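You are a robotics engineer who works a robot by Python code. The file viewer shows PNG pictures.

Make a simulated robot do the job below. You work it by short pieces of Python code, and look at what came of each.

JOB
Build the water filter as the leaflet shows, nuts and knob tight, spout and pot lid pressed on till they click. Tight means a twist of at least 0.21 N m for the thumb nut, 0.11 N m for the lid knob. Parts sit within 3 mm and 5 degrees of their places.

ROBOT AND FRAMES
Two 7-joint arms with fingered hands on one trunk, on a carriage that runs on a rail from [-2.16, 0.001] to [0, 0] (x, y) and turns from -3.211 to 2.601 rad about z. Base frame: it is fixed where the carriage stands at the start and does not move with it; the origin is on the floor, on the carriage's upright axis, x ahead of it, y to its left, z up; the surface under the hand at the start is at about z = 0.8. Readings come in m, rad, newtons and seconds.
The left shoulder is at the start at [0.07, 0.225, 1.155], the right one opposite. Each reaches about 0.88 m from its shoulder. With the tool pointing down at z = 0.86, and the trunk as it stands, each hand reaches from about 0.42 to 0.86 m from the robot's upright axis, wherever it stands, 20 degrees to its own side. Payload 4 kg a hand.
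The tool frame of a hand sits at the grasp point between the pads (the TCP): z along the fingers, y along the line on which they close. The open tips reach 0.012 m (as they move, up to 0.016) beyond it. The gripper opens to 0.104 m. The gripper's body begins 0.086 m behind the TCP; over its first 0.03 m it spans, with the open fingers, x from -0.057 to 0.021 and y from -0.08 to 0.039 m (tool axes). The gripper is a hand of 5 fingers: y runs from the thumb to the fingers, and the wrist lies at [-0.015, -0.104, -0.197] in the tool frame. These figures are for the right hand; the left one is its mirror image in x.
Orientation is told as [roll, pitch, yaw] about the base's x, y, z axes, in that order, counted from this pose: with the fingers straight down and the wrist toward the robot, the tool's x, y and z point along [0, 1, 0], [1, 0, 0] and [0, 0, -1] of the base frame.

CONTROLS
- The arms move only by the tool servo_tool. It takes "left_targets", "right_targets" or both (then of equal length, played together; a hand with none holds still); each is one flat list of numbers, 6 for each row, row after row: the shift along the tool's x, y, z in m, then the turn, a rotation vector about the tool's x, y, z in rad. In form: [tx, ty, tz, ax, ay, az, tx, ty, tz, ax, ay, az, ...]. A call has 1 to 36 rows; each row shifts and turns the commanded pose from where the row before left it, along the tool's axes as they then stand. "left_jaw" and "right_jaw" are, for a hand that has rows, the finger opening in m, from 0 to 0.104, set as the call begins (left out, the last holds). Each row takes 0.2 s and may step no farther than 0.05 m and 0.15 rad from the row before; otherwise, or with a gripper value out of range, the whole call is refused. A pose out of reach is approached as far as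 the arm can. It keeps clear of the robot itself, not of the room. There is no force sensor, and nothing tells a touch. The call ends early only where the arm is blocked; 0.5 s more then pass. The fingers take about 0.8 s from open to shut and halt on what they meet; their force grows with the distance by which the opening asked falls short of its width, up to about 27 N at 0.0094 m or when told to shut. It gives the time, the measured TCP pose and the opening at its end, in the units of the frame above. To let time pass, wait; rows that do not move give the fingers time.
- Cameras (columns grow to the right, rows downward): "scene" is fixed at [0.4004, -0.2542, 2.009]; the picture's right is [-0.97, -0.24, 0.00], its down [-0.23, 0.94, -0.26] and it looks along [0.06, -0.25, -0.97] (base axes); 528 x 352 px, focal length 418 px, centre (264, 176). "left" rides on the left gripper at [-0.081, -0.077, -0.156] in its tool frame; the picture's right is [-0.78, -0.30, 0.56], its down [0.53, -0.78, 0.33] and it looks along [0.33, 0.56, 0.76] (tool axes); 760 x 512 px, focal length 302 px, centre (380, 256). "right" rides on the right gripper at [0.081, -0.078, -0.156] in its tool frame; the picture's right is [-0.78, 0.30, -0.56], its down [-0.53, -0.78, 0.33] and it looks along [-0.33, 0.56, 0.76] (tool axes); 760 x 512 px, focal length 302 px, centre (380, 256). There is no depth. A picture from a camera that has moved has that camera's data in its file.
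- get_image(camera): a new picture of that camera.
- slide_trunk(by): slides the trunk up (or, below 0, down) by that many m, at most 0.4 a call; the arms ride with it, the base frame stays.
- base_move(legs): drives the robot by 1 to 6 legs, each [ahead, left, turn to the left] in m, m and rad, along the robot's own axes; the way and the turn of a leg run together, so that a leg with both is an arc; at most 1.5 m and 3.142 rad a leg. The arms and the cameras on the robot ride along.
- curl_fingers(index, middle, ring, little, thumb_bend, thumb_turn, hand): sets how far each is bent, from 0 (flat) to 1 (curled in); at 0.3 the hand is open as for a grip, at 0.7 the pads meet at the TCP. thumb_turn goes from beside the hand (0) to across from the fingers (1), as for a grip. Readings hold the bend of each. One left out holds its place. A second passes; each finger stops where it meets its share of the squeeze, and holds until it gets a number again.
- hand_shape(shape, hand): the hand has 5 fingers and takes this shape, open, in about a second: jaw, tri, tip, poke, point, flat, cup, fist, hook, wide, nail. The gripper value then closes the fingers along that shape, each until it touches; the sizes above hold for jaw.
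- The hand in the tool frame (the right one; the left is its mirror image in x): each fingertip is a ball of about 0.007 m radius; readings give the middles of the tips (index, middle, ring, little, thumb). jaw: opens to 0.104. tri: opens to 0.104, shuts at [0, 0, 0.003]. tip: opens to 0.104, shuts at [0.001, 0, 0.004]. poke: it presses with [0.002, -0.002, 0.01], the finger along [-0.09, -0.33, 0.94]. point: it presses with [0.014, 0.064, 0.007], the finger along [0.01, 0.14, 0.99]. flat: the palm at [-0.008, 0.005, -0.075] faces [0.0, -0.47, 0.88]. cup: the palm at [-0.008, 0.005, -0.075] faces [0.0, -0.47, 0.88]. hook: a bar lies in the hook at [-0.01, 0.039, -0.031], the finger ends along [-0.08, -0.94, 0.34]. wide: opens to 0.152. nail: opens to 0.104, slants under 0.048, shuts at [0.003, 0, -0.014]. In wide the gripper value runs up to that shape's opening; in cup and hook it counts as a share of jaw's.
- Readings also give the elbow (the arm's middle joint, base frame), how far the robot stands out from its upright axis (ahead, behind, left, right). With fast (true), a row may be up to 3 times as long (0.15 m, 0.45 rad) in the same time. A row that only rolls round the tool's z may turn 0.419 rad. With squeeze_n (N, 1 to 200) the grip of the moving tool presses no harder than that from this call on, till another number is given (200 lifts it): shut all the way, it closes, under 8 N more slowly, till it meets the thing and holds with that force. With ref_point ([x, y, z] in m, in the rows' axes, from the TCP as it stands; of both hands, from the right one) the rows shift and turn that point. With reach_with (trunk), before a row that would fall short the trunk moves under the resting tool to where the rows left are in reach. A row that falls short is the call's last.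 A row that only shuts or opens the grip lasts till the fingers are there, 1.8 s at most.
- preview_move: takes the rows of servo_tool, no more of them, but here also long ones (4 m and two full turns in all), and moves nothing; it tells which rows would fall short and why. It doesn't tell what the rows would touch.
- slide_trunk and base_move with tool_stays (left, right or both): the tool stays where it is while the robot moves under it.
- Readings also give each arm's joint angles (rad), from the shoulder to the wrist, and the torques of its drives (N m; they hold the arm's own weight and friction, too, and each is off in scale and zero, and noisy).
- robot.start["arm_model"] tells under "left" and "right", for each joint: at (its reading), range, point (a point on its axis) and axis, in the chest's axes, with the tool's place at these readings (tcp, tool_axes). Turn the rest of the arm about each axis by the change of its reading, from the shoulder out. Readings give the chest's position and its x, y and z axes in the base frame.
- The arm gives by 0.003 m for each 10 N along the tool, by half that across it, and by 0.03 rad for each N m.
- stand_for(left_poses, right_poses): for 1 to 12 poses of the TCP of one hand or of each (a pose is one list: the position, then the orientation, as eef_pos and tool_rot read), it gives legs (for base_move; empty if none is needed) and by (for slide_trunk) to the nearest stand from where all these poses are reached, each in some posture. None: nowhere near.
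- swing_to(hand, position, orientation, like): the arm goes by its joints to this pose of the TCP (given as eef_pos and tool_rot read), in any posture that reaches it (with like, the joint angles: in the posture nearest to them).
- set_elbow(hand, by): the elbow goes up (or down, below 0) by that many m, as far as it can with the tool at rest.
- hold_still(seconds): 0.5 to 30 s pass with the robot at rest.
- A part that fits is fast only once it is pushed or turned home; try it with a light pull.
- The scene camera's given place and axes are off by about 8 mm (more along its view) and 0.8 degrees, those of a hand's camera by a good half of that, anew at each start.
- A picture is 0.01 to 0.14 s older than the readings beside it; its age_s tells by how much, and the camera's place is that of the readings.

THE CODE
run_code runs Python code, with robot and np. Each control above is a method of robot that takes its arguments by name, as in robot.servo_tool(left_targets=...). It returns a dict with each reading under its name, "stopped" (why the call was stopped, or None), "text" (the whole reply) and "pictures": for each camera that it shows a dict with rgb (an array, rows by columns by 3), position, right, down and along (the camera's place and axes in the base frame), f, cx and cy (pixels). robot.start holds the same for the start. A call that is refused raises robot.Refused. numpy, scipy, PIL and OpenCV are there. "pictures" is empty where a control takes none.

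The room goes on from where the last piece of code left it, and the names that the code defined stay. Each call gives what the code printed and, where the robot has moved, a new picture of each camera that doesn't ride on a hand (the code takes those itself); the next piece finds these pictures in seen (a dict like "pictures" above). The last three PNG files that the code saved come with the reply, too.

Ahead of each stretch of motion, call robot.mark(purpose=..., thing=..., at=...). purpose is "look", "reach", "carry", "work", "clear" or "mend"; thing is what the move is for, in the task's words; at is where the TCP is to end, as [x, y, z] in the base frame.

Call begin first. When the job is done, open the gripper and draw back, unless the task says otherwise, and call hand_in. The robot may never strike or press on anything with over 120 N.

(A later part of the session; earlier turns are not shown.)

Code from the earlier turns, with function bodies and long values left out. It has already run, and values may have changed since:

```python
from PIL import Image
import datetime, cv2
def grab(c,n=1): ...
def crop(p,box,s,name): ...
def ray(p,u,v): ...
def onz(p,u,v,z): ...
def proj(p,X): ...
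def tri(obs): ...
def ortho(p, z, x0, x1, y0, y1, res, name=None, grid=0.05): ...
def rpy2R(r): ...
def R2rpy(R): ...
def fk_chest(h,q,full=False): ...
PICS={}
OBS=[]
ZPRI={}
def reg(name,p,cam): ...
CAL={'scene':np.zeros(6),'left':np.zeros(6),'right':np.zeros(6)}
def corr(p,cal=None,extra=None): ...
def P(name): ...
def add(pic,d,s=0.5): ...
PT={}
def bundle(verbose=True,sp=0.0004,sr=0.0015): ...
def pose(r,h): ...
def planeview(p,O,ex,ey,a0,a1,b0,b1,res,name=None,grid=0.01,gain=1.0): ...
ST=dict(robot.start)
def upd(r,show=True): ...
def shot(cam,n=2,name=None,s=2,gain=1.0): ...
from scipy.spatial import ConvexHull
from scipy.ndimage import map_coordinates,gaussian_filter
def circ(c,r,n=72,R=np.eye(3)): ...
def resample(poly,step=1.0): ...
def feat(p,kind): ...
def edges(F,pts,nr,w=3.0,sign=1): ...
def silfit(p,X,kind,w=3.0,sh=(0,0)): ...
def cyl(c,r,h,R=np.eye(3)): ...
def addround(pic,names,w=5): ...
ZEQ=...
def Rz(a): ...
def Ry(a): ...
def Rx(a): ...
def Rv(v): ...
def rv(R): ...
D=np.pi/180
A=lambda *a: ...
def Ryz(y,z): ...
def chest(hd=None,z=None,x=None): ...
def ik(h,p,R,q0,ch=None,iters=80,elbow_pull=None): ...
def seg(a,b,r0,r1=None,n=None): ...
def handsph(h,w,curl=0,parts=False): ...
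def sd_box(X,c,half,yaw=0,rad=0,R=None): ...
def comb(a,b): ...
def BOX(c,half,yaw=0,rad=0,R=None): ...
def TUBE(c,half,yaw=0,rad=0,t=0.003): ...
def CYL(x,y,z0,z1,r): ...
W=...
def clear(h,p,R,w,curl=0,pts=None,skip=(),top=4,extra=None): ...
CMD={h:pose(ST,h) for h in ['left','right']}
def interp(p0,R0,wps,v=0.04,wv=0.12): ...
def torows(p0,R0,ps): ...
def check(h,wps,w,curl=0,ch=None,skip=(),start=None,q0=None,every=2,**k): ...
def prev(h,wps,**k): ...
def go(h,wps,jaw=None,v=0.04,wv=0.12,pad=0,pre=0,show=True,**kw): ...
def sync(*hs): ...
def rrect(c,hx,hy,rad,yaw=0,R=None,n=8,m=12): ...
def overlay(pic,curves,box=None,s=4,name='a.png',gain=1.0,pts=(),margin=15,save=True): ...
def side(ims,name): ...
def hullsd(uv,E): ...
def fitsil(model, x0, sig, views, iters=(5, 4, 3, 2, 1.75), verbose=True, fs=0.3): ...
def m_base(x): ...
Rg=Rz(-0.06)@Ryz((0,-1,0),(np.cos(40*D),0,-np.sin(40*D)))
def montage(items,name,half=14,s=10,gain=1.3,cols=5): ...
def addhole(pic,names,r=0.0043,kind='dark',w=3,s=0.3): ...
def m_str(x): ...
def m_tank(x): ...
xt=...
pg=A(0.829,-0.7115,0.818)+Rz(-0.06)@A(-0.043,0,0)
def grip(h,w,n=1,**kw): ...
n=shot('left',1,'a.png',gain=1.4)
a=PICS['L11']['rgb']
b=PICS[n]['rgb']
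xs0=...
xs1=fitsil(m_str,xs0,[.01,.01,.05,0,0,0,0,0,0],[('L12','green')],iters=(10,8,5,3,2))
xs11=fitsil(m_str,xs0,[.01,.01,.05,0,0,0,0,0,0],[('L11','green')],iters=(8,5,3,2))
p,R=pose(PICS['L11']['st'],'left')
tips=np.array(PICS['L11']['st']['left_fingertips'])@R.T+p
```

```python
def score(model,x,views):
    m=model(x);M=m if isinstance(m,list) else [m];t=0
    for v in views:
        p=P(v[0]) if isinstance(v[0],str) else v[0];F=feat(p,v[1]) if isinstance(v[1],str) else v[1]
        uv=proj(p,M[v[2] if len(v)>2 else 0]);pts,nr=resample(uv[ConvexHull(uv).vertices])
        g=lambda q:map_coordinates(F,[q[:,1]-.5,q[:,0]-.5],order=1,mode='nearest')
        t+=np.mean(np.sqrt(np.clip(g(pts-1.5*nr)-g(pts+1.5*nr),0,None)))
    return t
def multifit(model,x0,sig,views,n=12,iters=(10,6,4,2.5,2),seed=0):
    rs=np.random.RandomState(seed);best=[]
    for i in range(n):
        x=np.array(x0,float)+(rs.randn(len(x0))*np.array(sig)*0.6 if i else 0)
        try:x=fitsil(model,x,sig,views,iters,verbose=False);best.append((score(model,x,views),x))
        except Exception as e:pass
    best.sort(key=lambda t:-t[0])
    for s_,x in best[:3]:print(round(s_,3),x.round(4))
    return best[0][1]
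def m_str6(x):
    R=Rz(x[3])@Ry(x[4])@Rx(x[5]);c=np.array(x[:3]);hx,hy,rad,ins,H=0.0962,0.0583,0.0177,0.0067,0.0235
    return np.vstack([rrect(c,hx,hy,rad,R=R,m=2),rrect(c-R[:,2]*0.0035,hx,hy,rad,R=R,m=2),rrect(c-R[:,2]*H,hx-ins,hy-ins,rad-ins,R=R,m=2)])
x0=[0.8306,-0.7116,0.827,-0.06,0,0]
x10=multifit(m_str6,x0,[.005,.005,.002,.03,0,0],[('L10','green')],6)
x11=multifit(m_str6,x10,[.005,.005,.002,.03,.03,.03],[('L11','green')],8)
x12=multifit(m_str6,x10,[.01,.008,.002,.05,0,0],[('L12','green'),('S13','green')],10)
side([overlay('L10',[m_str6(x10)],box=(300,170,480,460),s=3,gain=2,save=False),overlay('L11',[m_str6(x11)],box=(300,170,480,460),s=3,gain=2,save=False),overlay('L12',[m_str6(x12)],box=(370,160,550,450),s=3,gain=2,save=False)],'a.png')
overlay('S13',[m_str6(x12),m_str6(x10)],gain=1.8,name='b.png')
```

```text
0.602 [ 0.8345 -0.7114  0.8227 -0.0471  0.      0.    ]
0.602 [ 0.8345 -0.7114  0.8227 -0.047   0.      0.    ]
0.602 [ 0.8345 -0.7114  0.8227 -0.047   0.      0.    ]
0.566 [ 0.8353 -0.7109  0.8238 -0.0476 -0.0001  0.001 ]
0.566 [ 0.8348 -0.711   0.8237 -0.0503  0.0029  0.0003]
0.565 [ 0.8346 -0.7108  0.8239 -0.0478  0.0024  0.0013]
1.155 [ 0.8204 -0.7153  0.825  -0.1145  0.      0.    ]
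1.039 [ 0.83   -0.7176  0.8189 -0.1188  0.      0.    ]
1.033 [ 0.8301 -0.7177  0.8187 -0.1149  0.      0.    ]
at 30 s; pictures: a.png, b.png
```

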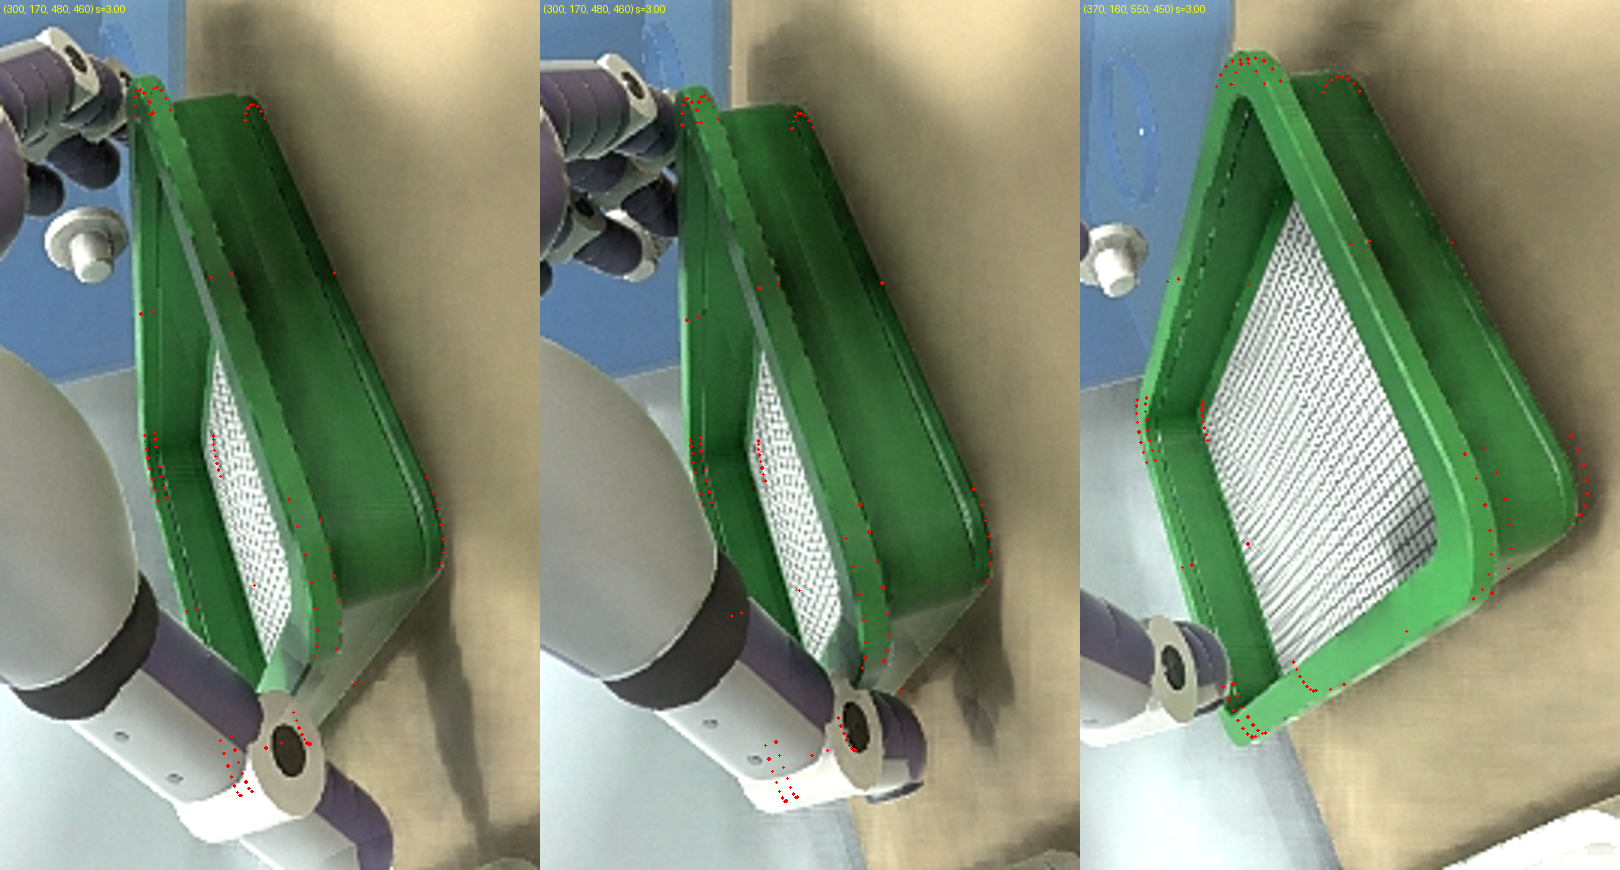

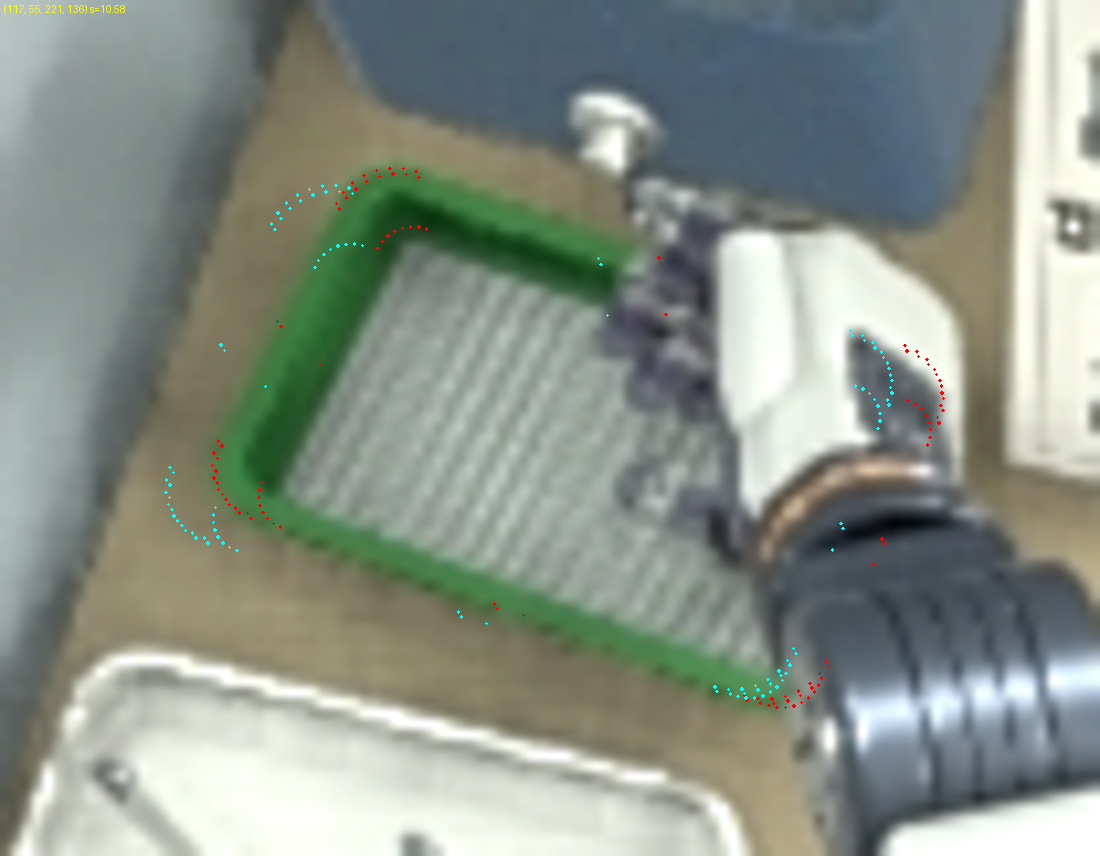

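```python
from scipy.sparse import lil_matrix
def bundle(verbose=True,sp=0.0007,sr=0.0012,show=None):
    from collections import Counter
    cnt=Counter(o[1] for o in OBS);names=sorted(n for n in cnt if cnt[n]>=2);ni={n:i for i,n in enumerate(names)}
    obs=[o for o in OBS if o[1] in ni];pics=sorted({o[0] for o in obs});pi={n:i for i,n in enumerate(pics)}
    X0=[PT[n] if n in PT else tri([(P(o[0]),*o[2]) for o in obs if o[1]==n])[0] for n in names]
    cams=['scene','left','right'];n0=18+6*len(pics)
    x=np.concatenate([CAL[c] for c in cams]+[PICS[n].get('extra',np.zeros(6)) for n in pics]+X0)
    sig={'scene':[.006,.006,.010,.009,.009,.009],'left':[.003,.003,.005,.005,.005,.005],'right':[.003,.003,.005,.005,.005,.005]}
    ps=np.concatenate([sig[c] for c in cams]+[[1e-5]*6 if PICS[n]['cam']=='scene' else [sp]*3+[sr]*3 for n in pics])
    N=len(x)
    for it in range(8):
        H=np.zeros((N,N));g=np.zeros(N);H[np.arange(n0),np.arange(n0)]+=1/ps**2;g[:n0]+=x[:n0]/ps**2;res=[]
        cam={}
        for n in pics:
            ci=cams.index(PICS[n]['cam']);c=x[6*ci:6*ci+6]+x[18+6*pi[n]:24+6*pi[n]];o,R=PICS[n]['raw'];cam[n]=(o+R@c[:3],R@Rv(c[3:]),ci,R)
        for pn,k,uv,s in obs:
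            o,R,ci,Rr=cam[pn];j=n0+3*ni[k];Y=R.T@(x[j:j+3]-o);p=PICS[pn];f=p['f']
            r=(A(p['cx']+f*Y[0]/Y[2],p['cy']+f*Y[1]/Y[2])-uv)/s;res.append(r)
            Jy=np.array([[1,0,-Y[0]/Y[2]],[0,1,-Y[1]/Y[2]]])*f/Y[2]/s
            Jc=np.c_[-Jy@R.T@Rr,Jy@np.array([[0,-Y[2],Y[1]],[Y[2],0,-Y[0]],[-Y[1],Y[0],0]])]
            J=np.c_[Jc,Jc,Jy@R.T];idx=np.r_[6*ci:6*ci+6,18+6*pi[pn]:24+6*pi[pn],j:j+3];w=1/(1+r@r/6)
            H[np.ix_(idx,idx)]+=w*J.T@J;g[idx]+=w*J.T@r
        for n,(z,s) in ZPRI.items():
            if n in ni:j=n0+3*ni[n]+2;H[j,j]+=1/s**2;g[j]+=(x[j]-z)/s**2
        for a,b,d,s in ZEQ:
            if a in ni and b in ni:
                idx=[n0+3*ni[a]+2,n0+3*ni[b]+2];J=A(1,-1)/s;H[np.ix_(idx,idx)]+=np.outer(J,J);g[idx]+=J*(x[idx[0]]-x[idx[1]]-d)/s
        H[np.arange(N),np.arange(N)]+=1e-2
        x-=np.linalg.solve(H,g)
    sd=np.sqrt(np.diag(np.linalg.inv(H)))
    for i,c in enumerate(cams):CAL[c]=x[6*i:6*i+6].copy()
    for n in pics:PICS[n]['extra']=x[18+6*pi[n]:24+6*pi[n]].copy()
    for n in names:PT[n]=x[n0+3*ni[n]:n0+3*ni[n]+3].copy()
    if verbose:
        for i,c in enumerate(cams):print(c,CAL[c],sd[6*i:6*i+6])
        for n in names:
            if (show is None and not n.startswith('_')) or (show and n in show):print(n,PT[n],sd[n0+3*ni[n]:n0+3*ni[n]+3],[(o[0],np.round(rr*o[3],1).tolist()) for o,rr in zip(obs,res) if o[1]==n and np.abs(rr).max()>2.5])
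        E=np.array([PICS[n]['extra'] for n in pics if PICS[n]['cam']!='scene'])
        print('obs',len(obs),'median res',np.median(np.abs(res)).round(2),'extra rms',np.sqrt((E**2).mean(0)))
# leaflet plane from three corners
c_bl=tri([(P('L1'),907/2,363/2),(P('L4'),1028/2,378/2),(P('L8'),980/2,330/2),(P('S0'),638/3,295/3)])
c_tl=tri([(P('L1'),870/2,51/2),(P('L4'),651/2,314/2),(P('L8'),152/2,188/2),(P('S0'),646/3,13/3)])
c_br=tri([(P('L1'),1414/2,441/2),(P('R2'),670/2,376/2),(P('S0'),1035/3,388/3)])
print(c_bl,c_tl,c_br,sep='\n')
LO=c_tl[0];lex=c_br[0]-c_bl[0];LW=np.linalg.norm(lex);lex/=LW;ley=c_bl[0]-c_tl[0];ley-=lex*(ley@lex);LH=np.linalg.norm(ley);ley/=LH;print(LW,LH,lex,ley)
LRES=0.0005
def lrect(pic):
    p=P(pic);a,b=np.meshgrid(np.arange(0,LW,LRES),np.arange(0,LH,LRES));X=LO+a[...,None]*lex+b[...,None]*ley
    uv=proj(p,X).astype(np.float32)-0.5;front=((X-p['position'])@p['along'])>0.02
    im=cv2.remap(cv2.cvtColor(p['rgb'],cv2.COLOR_RGB2GRAY).astype(np.float32),uv[...,0],uv[...,1],cv2.INTER_CUBIC,borderValue=-999)
    im[~front]=-999
    return im
ims=[lrect(n) for n in ['L1','L4','L7','L8']]
Image.fromarray(np.clip(np.vstack([np.hstack(ims[:2]),np.hstack(ims[2:])])*1.4,0,255).astype(np.uint8)).save('a.png')
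```

```text
(array([ 0.7013, -0.7445,  0.8055]), [array([ 0.6, -0. ]), array([-1.1,  0.2]), array([ 0.9, -0.8]), array([-0.4,  0.3])])
(array([ 0.7015, -0.8947,  1.0658]), [array([-0.2,  0.3]), array([-0.1,  0.2]), array([0.6, 0.5]), array([ 0.4, -0.1])])
(array([ 0.2808, -0.7465,  0.8071]), [array([-0.5,  0.5]), array([0.5, 0. ]), array([-0. ,  0.1])])
0.4205217057765315 0.3005344236526479 [-1.     -0.0047  0.0038] [-0.0056  0.4995 -0.8663]
at 30 s; pictures: a.png
```

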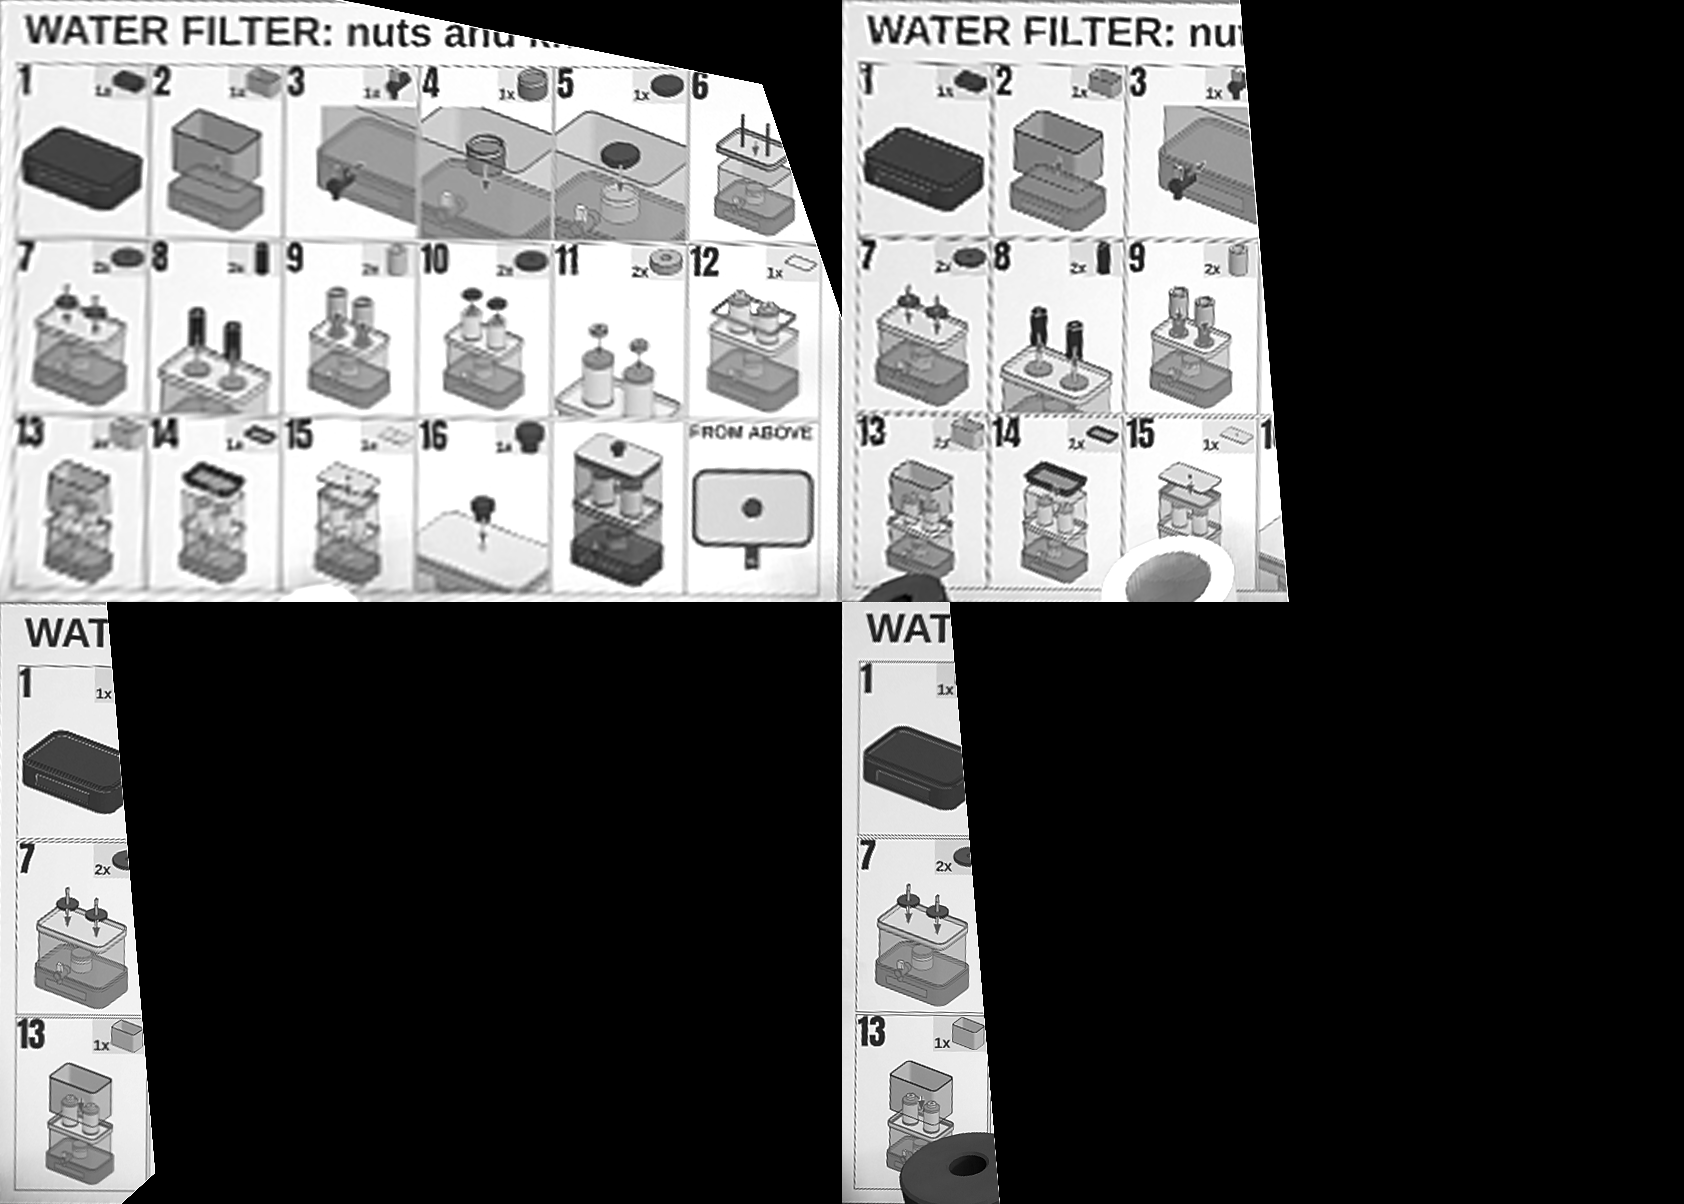

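```python
LREF=lrect('L1')
LPTS=[(60,35),(150,35),(260,35),(40,85),(80,170),(130,85),(215,150),(265,85),(400,85),(350,185),(485,160),(535,85),(620,160),(670,85),(755,150),(40,260),(80,320),(130,260),(215,335),(265,260),(350,315),(400,260),(485,315),(535,260),(600,345),(670,260),(755,325),(35,435),(80,490),(160,435),(215,485),(300,435),(435,435),(485,510),(535,435),(615,470),(750,505),(750,435)]
def addleaf(pic,s=0.35,blur=2.5,h=28,m=16,thr=0.85):
    im=lrect(pic);p=P(pic);n=0
    bad=cv2.dilate((im<-5).astype(np.uint8),np.ones((7,7)))
    a=gaussian_filter(np.clip(im,0,255),blur);ref=gaussian_filter(np.clip(LREF,0,255),2.0)
    a=np.pad(a,60,mode='edge');ref=np.pad(ref,60,mode='edge');bad=np.pad(bad,60,mode='edge')
    for i,(u,v) in enumerate(LPTS):
        U,V=u+60,v+60
        if bad[V-h:V+h+1,U-h:U+h+1].any():continue
        T=ref[V-h:V+h+1,U-h:U+h+1];S=a[V-h-m:V+h+m+1,U-h-m:U+h+m+1]
        C=cv2.matchTemplate(S,T,cv2.TM_CCOEFF_NORMED);j,k=np.unravel_index(C.argmax(),C.shape)
        if C.max()<thr or min(j,k)==0 or max(j,k)==2*m:continue
        sub=lambda a_,b_,c_:0.5*(a_-c_)/(a_-2*b_+c_)
        du=k-m+sub(*C[j,k-1:k+2]);dv=j-m+sub(*C[j-1:j+2,k])
        X=LO+(u+du)*LRES*lex+(v+dv)*LRES*ley;dist=np.linalg.norm(X-p['position'])
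        PT.setdefault(f'_l{i}',LO+u*LRES*lex+v*LRES*ley)
        add(pic,{f'_l{i}':proj(p,X)},max(s,0.0004*p['f']/dist));n+=1
    print(pic,'leaflet points',n)
for n in ['L1','L4','L5','L7','L8','L10','L11','L12','R2']:addleaf(n,blur=2.0 if n in('L1','R2') else 2.7)
addleaf('S0',blur=1.0,s=0.3)
montage([(p,'stub') for p in ['L10','L12']],'a.png')
bundle()
```

```text
L1 leaflet points 36
L4 leaflet points 18
L5 leaflet points 15
L7 leaflet points 7
L8 leaflet points 7
L10 leaflet points 2
L11 leaflet points 2
L12 leaflet points 3
R2 leaflet points 24
S0 leaflet points 36
0 L10 stub (315, 246) (np.float64(329.4), np.float64(260.0))
1 L12 stub (367, 241) (np.float64(381.6), np.float64(255.3))
scene [ 0.0043  0.0034 -0.0005 -0.0162 -0.0128 -0.0083] [0.0029 0.0038 0.0019 0.0031 0.0024 0.0016]
left [ 0.0022  0.0014 -0.0033 -0.005  -0.002  -0.0019] [0.0013 0.0011 0.0015 0.0015 0.0014 0.0015]
right [-0.0009  0.0007 -0.0014 -0.0035 -0.0049  0.0042] [0.0012 0.0011 0.0019 0.0016 0.0021 0.0018]
ccA [ 0.4121 -0.5096  0.8045] [0.0009 0.0012 0.002 ] []
ccB [ 0.3146 -0.5185  0.8045] [0.0009 0.0012 0.002 ] []
ckA [ 0.6166 -0.6808  0.8387] [0.0011 0.0014 0.002 ] []
ckB [ 0.2885 -0.6979  0.8386] [0.0009 0.0014 0.002 ] []
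coreA [ 0.6167 -0.6812  0.8748] [0.001  0.0014 0.0018] []
coreB [ 0.2886 -0.6975  0.8748] [0.0009 0.0013 0.0018] []
cwA [ 0.4478 -0.4271  0.8031] [0.001  0.0011 0.002 ] []
cwB [ 0.352  -0.415   0.8031] [0.0009 0.0011 0.002 ] []
knob [ 0.4388 -0.5863  0.8236] [0.0012 0.0016 0.0036] []
nutA [ 0.5575 -0.3903  0.8134] [0.0011 0.0011 0.002 ] []
nutB [ 0.5929 -0.6203  0.8135] [0.0011 0.0014 0.002 ] []
plid [ 0.8351 -0.4221  0.8172] [0.0018 0.0015 0.0028] []
pot [ 0.9071 -0.4333  0.8395] [0.002  0.0015 0.0026] []
r1b [ 0.8795 -0.5566  0.8142] [0.0016 0.0014 0.002 ] []
r1t [ 0.8809 -0.5576  0.9159] [0.0014 0.0014 0.0018] []
r2b [ 0.7936 -0.5565  0.8141] [0.0014 0.0014 0.002 ] []
r2t [ 0.7949 -0.5574  0.9155] [0.0012 0.0013 0.0018] []
stub [ 0.8384 -0.7951  0.8325] [0.0015 0.0017 0.0019] []
tc [ 0.9549 -0.3679  0.8021] [0.0018 0.0013 0.002 ] []
washA [ 0.4477 -0.4269  0.8051] [0.0012 0.0013 0.0022] []
washB [ 0.3522 -0.4147  0.8051] [0.0011 0.0012 0.0022] []
obs 237 median res 0.14 extra rms [0.0004 0.0004 0.0003 0.0006 0.0004 0.0003]
at 30 s; pictures: a.png
```

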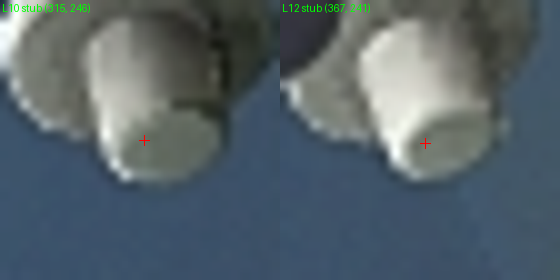

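```python
add('L10',dict(stub=(331.4,260.5)),0.4);add('L12',dict(stub=(382.8,255.4)),0.4)
OBS[:]=[(o[0],o[1],o[2],o[3]*0.5 if o[1].startswith('_l') else o[3]) for o in OBS]
bundle(show=['tc','stub','coreA','cwA']);ZT=PT['tc'][2]
xs0=fitsil(m_str,[0.8315,-0.712,-0.06,0.826,0.0962,0.0583,0.0177,0.0067,ZT],[.01,.01,.05,.01,.003,.003,.003,.002,.002],[('L1','green'),('L4','green'),('L5','green'),('L7','green'),('L8','green'),('L10','green')],iters=(6,4,3,2))
x12=multifit(m_str,np.r_[0.8204,-0.716,-0.1145,xs0[3:]],[.004,.004,.02,0,0,0,0,0,0],[('L12','green'),('S13','green')],8)
side([overlay('L10',[m_str(xs0)],box=(300,170,480,460),s=3,gain=2,save=False),overlay('L8',[m_str(xs0)],box=(380,160,560,450),s=3,gain=2,save=False),overlay('L12',[m_str(x12)],box=(370,160,550,450),s=3,gain=2,save=False)],'a.png')
xt=fitsil(m_tank,xt,[.01,.01,.05,.01,.003,.003,.003,.002],[('L1','blue'),('L4','blue'),('L5','blue'),('L7','blue'),('L8','blue'),('L10','blue'),('L12','blue'),('S0','blue')],iters=(6,4,3,2))
```

```text
scene [ 0.0065  0.0014 -0.0005 -0.0179 -0.0147 -0.0085] [0.0023 0.0031 0.0018 0.0024 0.0018 0.0016]
left [ 0.002   0.0017 -0.0034 -0.0046 -0.0021 -0.0023] [0.0013 0.001  0.0015 0.0014 0.0013 0.0014]
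right [-0.0012  0.0008 -0.0014 -0.0031 -0.0044  0.0042] [0.0011 0.001  0.0019 0.0015 0.0019 0.0018]
coreA [ 0.6168 -0.681   0.8751] [0.0009 0.0013 0.0018] []
cwA [ 0.4479 -0.4271  0.8032] [0.0009 0.0011 0.0019] []
stub [ 0.8383 -0.7945  0.8333] [0.0013 0.0015 0.0018] []
tc [ 0.9552 -0.3677  0.8021] [0.0017 0.0013 0.0019] []
obs 239 median res 0.19 extra rms [0.0004 0.0005 0.0003 0.0006 0.0005 0.0004]
fit [ 0.8281 -0.7125 -0.0607  0.8254  0.0921  0.0589  0.0175  0.0077  0.8011] 
 sd [0.0002 0.0001 0.0011 0.0001 0.0002 0.0001 0.0004 0.0002 0.0001] n/med [(169, 0.27), (175, 0.21), (177, 0.19), (193, 0.3), (186, 0.23), (113, 0.29)]
1.107 [ 0.8215 -0.7163 -0.1122  0.8254  0.0921  0.0589  0.0175  0.0077  0.8011]
1.106 [ 0.8215 -0.7163 -0.1123  0.8254  0.0921  0.0589  0.0175  0.0077  0.8011]
1.106 [ 0.8215 -0.7163 -0.1123  0.8254  0.0921  0.0589  0.0175  0.0077  0.8011]
fit [ 0.8378 -0.8674 -0.0051  0.9106  0.0947  0.0563  0.015   0.8007] 
 sd [0.0001 0.0001 0.0017 0.0001 0.0002 0.0001 0.0005 0.0001] n/med [(139, 0.15), (136, 0.17), (138, 0.19), (164, 0.21), (119, 0.22), (64, 0.23), (81, 0.39), (198, 0.26)]
at 30 s; pictures: a.png
```

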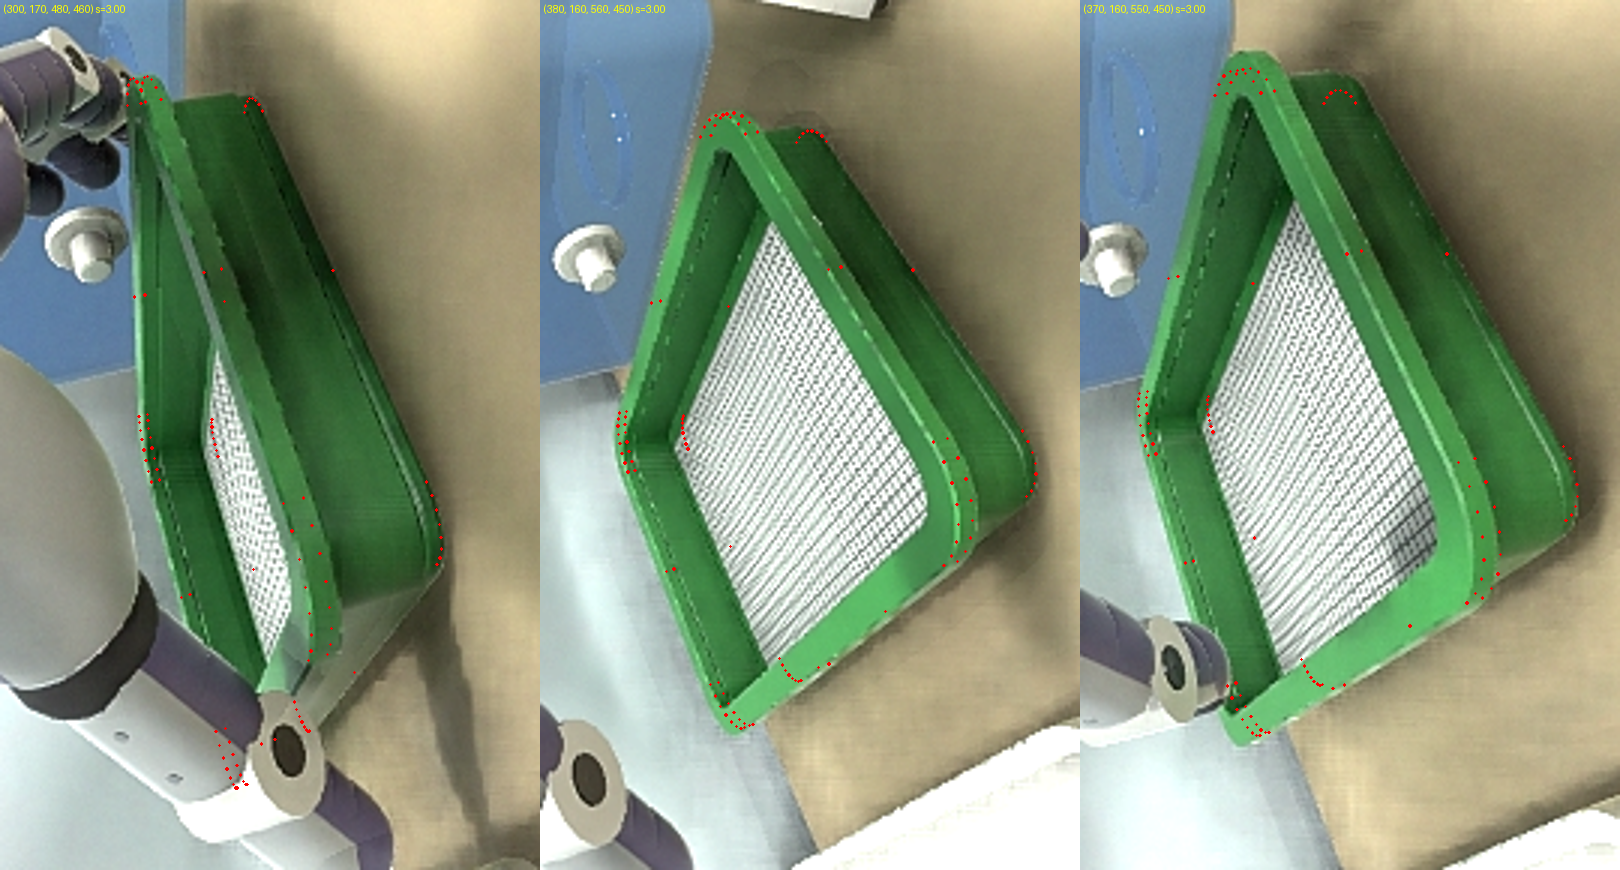

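```python
n=shot('left',2);addleaf(n);print(np.abs(PICS[n]['rgb'].astype(int)-PICS['L12']['rgb']).mean())
def m_str6(x):
    R=Rz(x[3])@Ry(x[4])@Rx(x[5]);c=np.array(x[:3]);hx,hy,rad,ins,H=0.0955,0.0585,0.0175,0.0072,0.024
    return np.vstack([rrect(c,hx,hy,rad,R=R,m=2),rrect(c-R[:,2]*0.0035,hx,hy,rad,R=R,m=2),rrect(c-R[:,2]*H,hx-ins,hy-ins,rad-ins,R=R,m=2)])
xa=multifit(m_str6,[0.831,-0.7125,0.8255,-0.06,0,0],[.003,.003,.002,.02,.02,.02],[('L1','green'),('L4','green'),('L7','green'),('L8','green'),('L10','green')],3)
x12=multifit(m_str6,[0.822,-0.718,0.8255,-0.1145,0,0],[.005,.005,.003,.03,.03,.03],[(n,'green'),('S13','green')],12,iters=(12,8,5,3,2))
side([overlay('L8',[m_str6(xa)],box=(380,160,560,450),s=3,gain=2,save=False),overlay(n,[m_str6(x12)],box=(370,160,550,450),s=3,gain=2,save=False)],'a.png')
```

```text
pic L14
L14 leaflet points 3
4.264784642269737
3.918 [ 0.8315 -0.7124  0.826  -0.0586 -0.0082 -0.0032]
3.918 [ 0.8315 -0.7124  0.826  -0.0585 -0.0082 -0.0032]
3.918 [ 0.8315 -0.7124  0.826  -0.0584 -0.0082 -0.0031]
1.289 [ 0.8189 -0.7141  0.8243 -0.1217  0.0111 -0.0098]
1.289 [ 0.8189 -0.7141  0.8243 -0.1217  0.0111 -0.0098]
1.289 [ 0.8189 -0.7141  0.8243 -0.1218  0.0111 -0.0099]
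at 30 s; pictures: a.png
```

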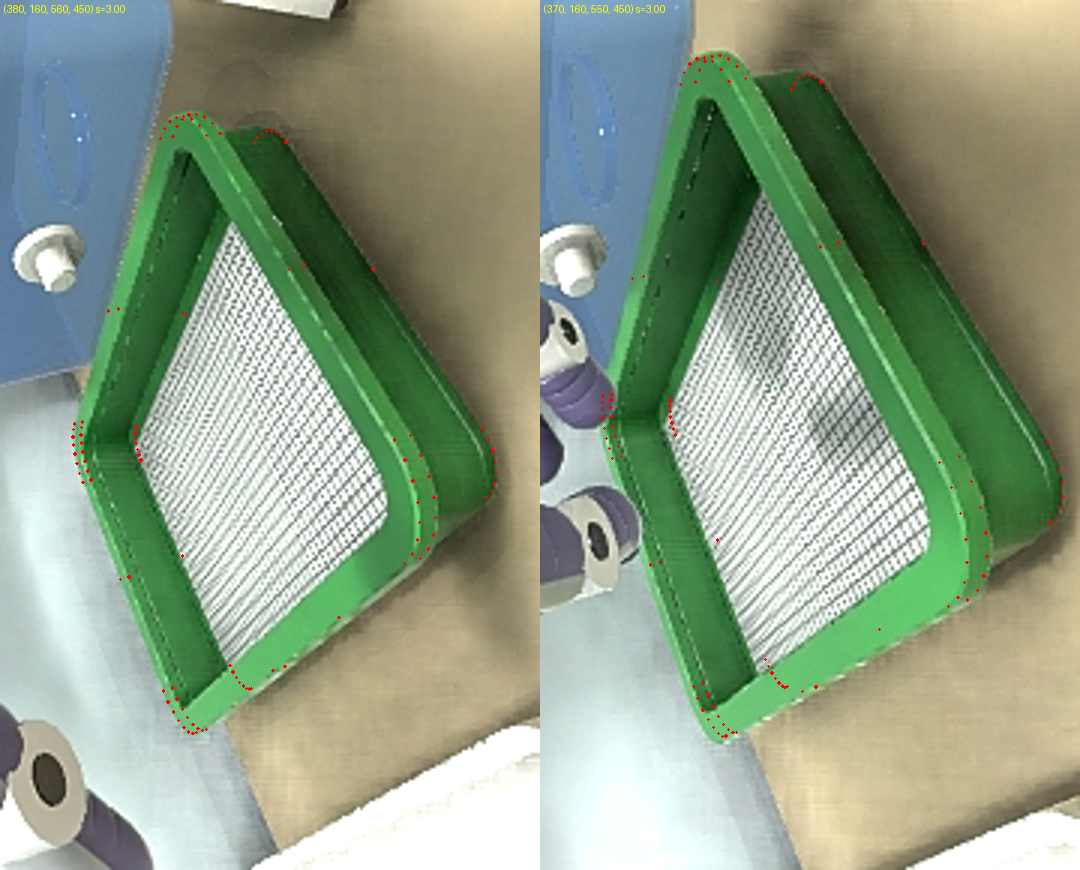

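```python
ZT=0.802
sc=A(0.819,-0.714,0);sy=-0.12;su=Rz(sy)@A(1,0,0)
W['strainer']=TUBE((sc[0],sc[1],0.8135),(0.0955,0.0585,0.0115),sy,0.017,0.010)
W['tank']=TUBE((0.8378,-0.8674,0.856),(0.0947,0.0563,0.055),-0.005,0.015)
W['leaflet']=BOX(LO+lex*LW/2+ley*LH/2,(LW/2,LH/2,0.003),R=np.stack([lex,ley,np.cross(lex,ley)],1))
robot.mark(purpose='mend',thing='green strainer, gripped anew by its near wall',at=[0.732,-0.703,0.82])
Rs=rpy2R([0,-25*D,sy]);ps=sc-0.089*su+A(0,0,0.8225)
wps=[(A(0.765,-0.70,0.895),Rg@Rv(0.3*rv(Rg.T@Rs))),(ps+A(-0.004,0,0.065),Rs),(ps+A(0,0,0.03),Rs)]
check('left',wps,0.03,2,every=2);print(clear('left',ps,Rs,0.02,2,top=6))
print(clear('left',*CMD['left'],0.104))
```

```text
0 [ 0.775 -0.707  0.875] err 0.0 0.0 q [ 1.9   1.67 -1.72  0.69  0.97 -0.67 -0.52] el [ 0.47 -0.32  0.98] [(32, 'cam', 'coreA'), (45, 'index', 'strainer'), (45, 'thumb', 'strainer')]
2 [ 0.768 -0.702  0.888] err 0.0 0.0 q [ 1.91  1.7  -1.69  0.79  0.74 -0.75 -0.12] el [ 0.47 -0.32  0.98] [(39, 'cam', 'coreA'), (54, 'thumb', 'strainer'), (57, 'cam', 'slvA')]
4 [ 0.761 -0.7    0.894] err 0.0 0.0 q [ 1.92  1.69 -1.7   0.84  0.59 -0.84  0.22] el [ 0.47 -0.32  0.98] [(51, 'cam', 'coreA'), (55, 'cam', 'slvA'), (56, 'thumb', 'strainer')]
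6 [ 0.753 -0.701  0.893] err 0.0 0.0 q [ 1.91  1.67 -1.73  0.86  0.5  -0.93  0.52] el [ 0.47 -0.32  0.98] [(50, 'thumb', 'strainer'), (59, 'cam', 'slvA'), (63, 'cam', 'coreA')]
8 [ 0.746 -0.702  0.891] err 0.0 0.0 q [ 1.91  1.64 -1.76  0.85  0.46 -1.03  0.78] el [ 0.46 -0.33  0.99] [(47, 'thumb', 'strainer'), (65, 'thumb', 'coreA'), (69, 'index', 'strainer')]
10 [ 0.738 -0.702  0.89 ] err 0.0 0.0 q [ 1.9   1.59 -1.78  0.82  0.45 -1.13  1.  ] el [ 0.46 -0.35  0.99] [(45, 'thumb', 'strainer'), (58, 'thumb', 'coreA'), (61, 'cam', 'leaflet')]
12 [ 0.73  -0.703  0.888] err 0.0 0.0 q [ 1.89  1.54 -1.79  0.77  0.47 -1.22  1.21] el [ 0.45 -0.36  1.  ] [(45, 'thumb', 'strainer'), (52, 'thumb', 'coreA'), (54, 'cam', 'leaflet')]
14 [ 0.731 -0.703  0.852] err 0.0 0.0 q [ 1.8   1.52 -1.86  0.72  0.57 -1.19  1.39] el [ 0.44 -0.37  1.  ] [(13, 'thumb', 'strainer'), (30, 'thumb', 'table'), (31, 'middle', 'strainer')]
[(1, 'thumb', 'strainer'), (3, 'thumb', 'table'), (7, 'index', 'strainer'), (7, 'middle', 'strainer'), (15, 'little', 'strainer'), (16, 'index', 'table')]
[(30, 'index', 'strainer'), (34, 'cam', 'coreA'), (35, 'ring', 'tank'), (35, 'little', 'tank')]
at 30 s; pictures: none, as the robot has not moved
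```

```python
upd(robot.hand_shape(shape='tri',hand='left'),False);print(ST['left_fingertips'],ST['left_bend'],ST['left_gripper_width'])
go('left',wps,jaw=0.024,wv=0.14);print(ST['left_fingertips'],ST['left_bend'])
n=shot('left',2,'a.png',gain=1.4);addleaf(n)
def tipsw(h,st=None):
    st=st or ST;p,R=pose(st,h);return np.array(st[h+'_fingertips'])@R.T+p
overlay(n,[m_str6(A(0.819,-0.714,0.8255,-0.12,0,0))],pts=tipsw('left'),gain=2,name='b.png');print(tipsw('left'))
```

```text
[[-0.0087, 0.0556, 0.0043], [0.0087, 0.053, 0.006], [0.0249, -0.0083, -0.0501], [0.0368, -0.0089, -0.0566], [-0.0008, -0.058, 0.0021]] [0.32, 0.34, 0.92, 0.93, 0.34, 0.97] 0.0976
left t 35.0 pos [ 0.7319 -0.7029  0.8529] err mm [1.3 0.4 0.4] rot err [ 0.001 -0.001 -0.007] w 0.0237 
  q [1.766, 1.517, -1.812, 0.705, 0.562, -1.18, 1.377] el [0.4432, -0.3661, 0.9925] chest z 0.9906 
  tq [6.26, -5.75, 3.85, -0.53, -0.99, 0.14, -0.03]
[[-0.0096, 0.0194, 0.0036], [0.0092, 0.019, 0.0046], [0.0245, -0.0069, -0.0545], [0.0359, -0.0083, -0.0623], [0.0001, -0.0203, 0.0028]] [0.61, 0.61, 0.95, 0.96, 0.61, 1.0]
pic L15
L15 leaflet points 2
[[ 0.7496 -0.7148  0.8578]
 [ 0.7521 -0.6962  0.8568]
 [ 0.7059 -0.6749  0.8994]
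 [ 0.7028 -0.6631  0.9059]
 [ 0.7148 -0.7006  0.8418]]
at 35 s; pictures: scene, a.png, b.png
```

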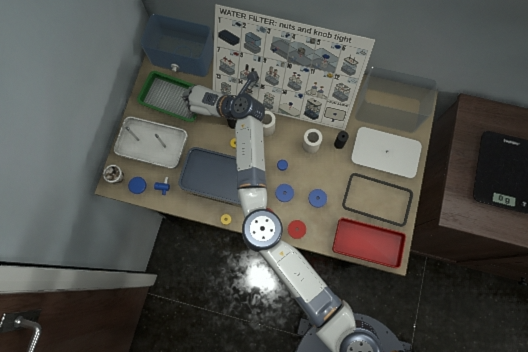

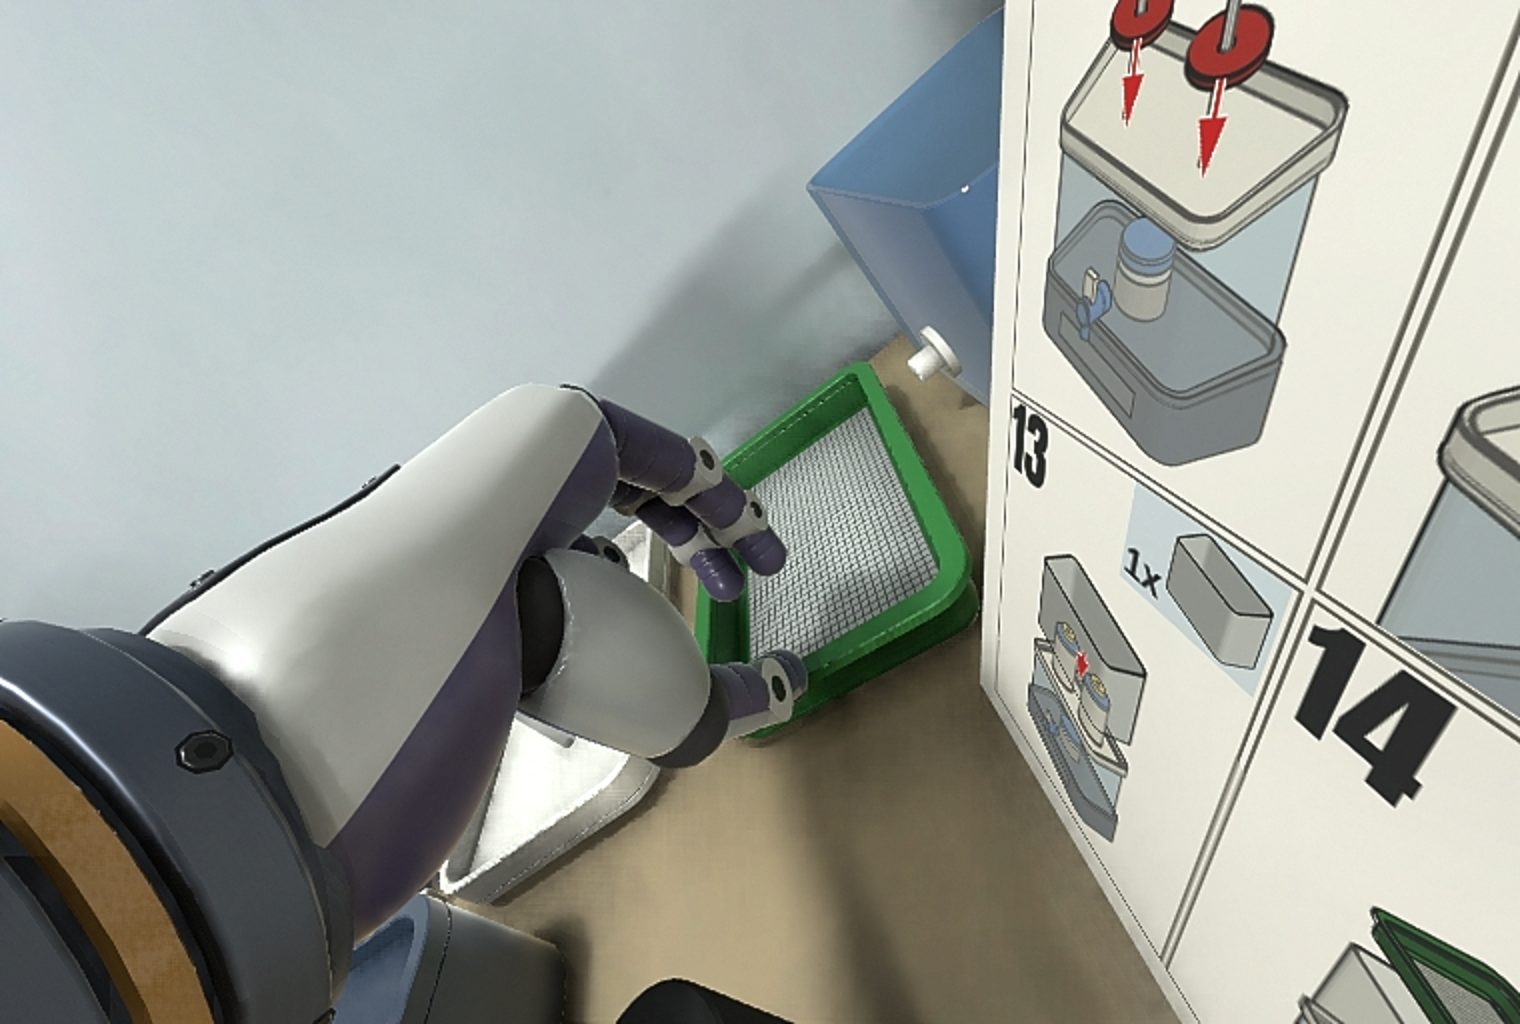

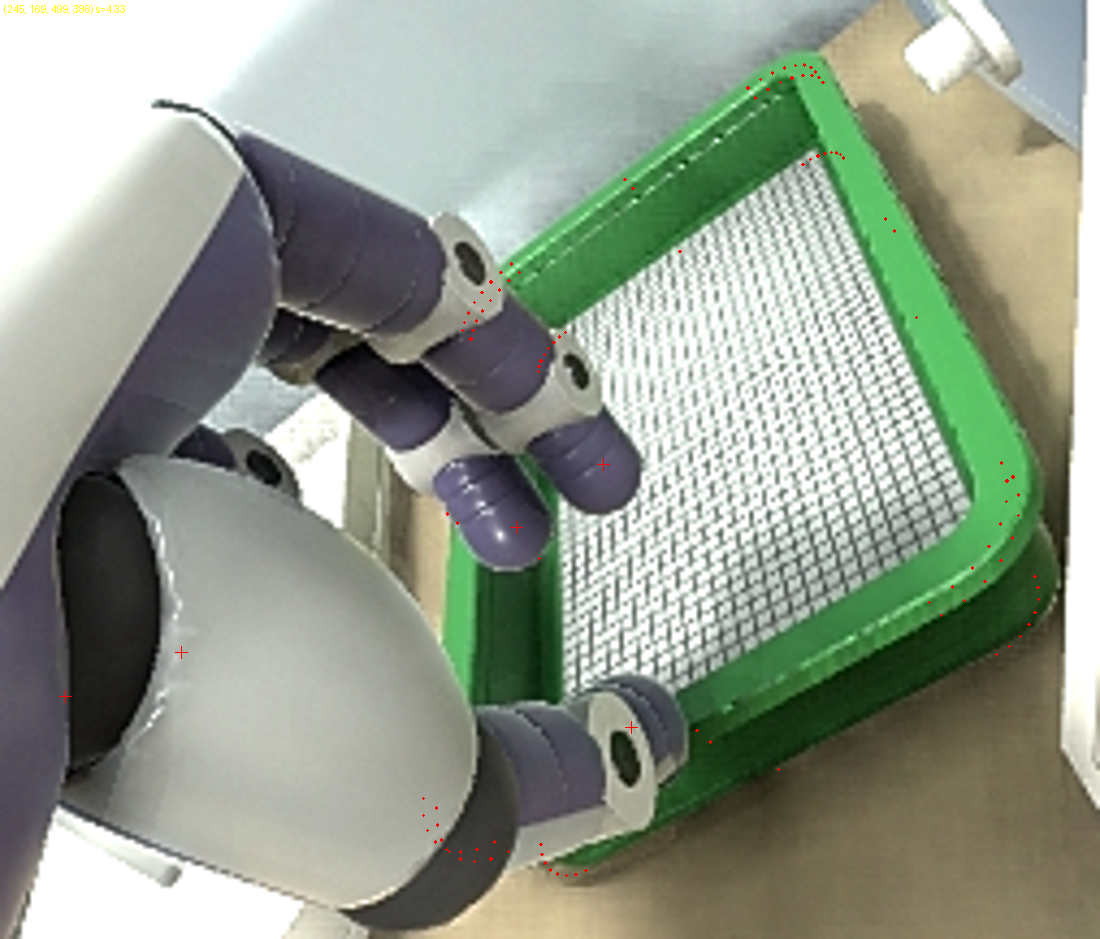

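```python
add('L15',dict(stub=(245+922/4.33,169+70/4.33)),0.6)
add('L15',dict(lbl=(981/2,683/2)),0.6);add('L8',dict(lbl=(980/2,330/2)),0.6);add('L12',dict(lbl=(944/2,311/2)),0.6);add('L1',dict(lbl=(907/2,363/2)),0.6);add('L4',dict(lbl=(1028/2,378/2)),0.6)
bundle(show=['tc','stub','coreA','cwA','lbl'])
x12=multifit(m_str6,[0.819,-0.716,0.8255,-0.12,0,0],[.004,.004,.002,.02,0,0],[('L14','green'),('L15','green'),('S13','green')],5,iters=(8,5,3,2))
side([overlay('L14',[m_str6(x12)],box=(370,160,550,450),s=3,gain=2,save=False),overlay('L15',[m_str6(x12)],box=(330,160,510,390),s=4,gain=2,save=False,pts=tipsw('left'))],'a.png')
```

```text
scene [ 0.0057  0.0012 -0.0009 -0.0174 -0.0142 -0.0081] [0.0022 0.0029 0.0016 0.0023 0.0018 0.0015]
left [ 0.0014  0.0016 -0.0027 -0.004  -0.0014 -0.0024] [0.0011 0.0005 0.0012 0.0013 0.0012 0.0013]
right [-0.0009  0.0005 -0.0013 -0.0033 -0.0036  0.0042] [0.0011 0.001  0.0016 0.0015 0.0018 0.0017]
coreA [ 0.6172 -0.6818  0.8752] [0.0009 0.0009 0.0014] []
cwA [ 0.4484 -0.4277  0.8031] [0.0008 0.0008 0.0016] []
lbl [ 0.7026 -0.7452  0.806 ] [0.001  0.0009 0.0014] []
stub [ 0.8388 -0.7955  0.8332] [0.0012 0.0009 0.0013] []
tc [ 0.956  -0.3684  0.802 ] [0.0016 0.0008 0.0016] []
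obs 250 median res 0.21 extra rms [0.0004 0.0005 0.0003 0.0006 0.0005 0.0004]
1.73 [ 0.8235 -0.716   0.8222 -0.1199  0.      0.    ]
1.729 [ 0.8235 -0.716   0.8221 -0.1199  0.      0.    ]
1.727 [ 0.8236 -0.716   0.8221 -0.12    0.      0.    ]
at 35 s; pictures: a.png
```

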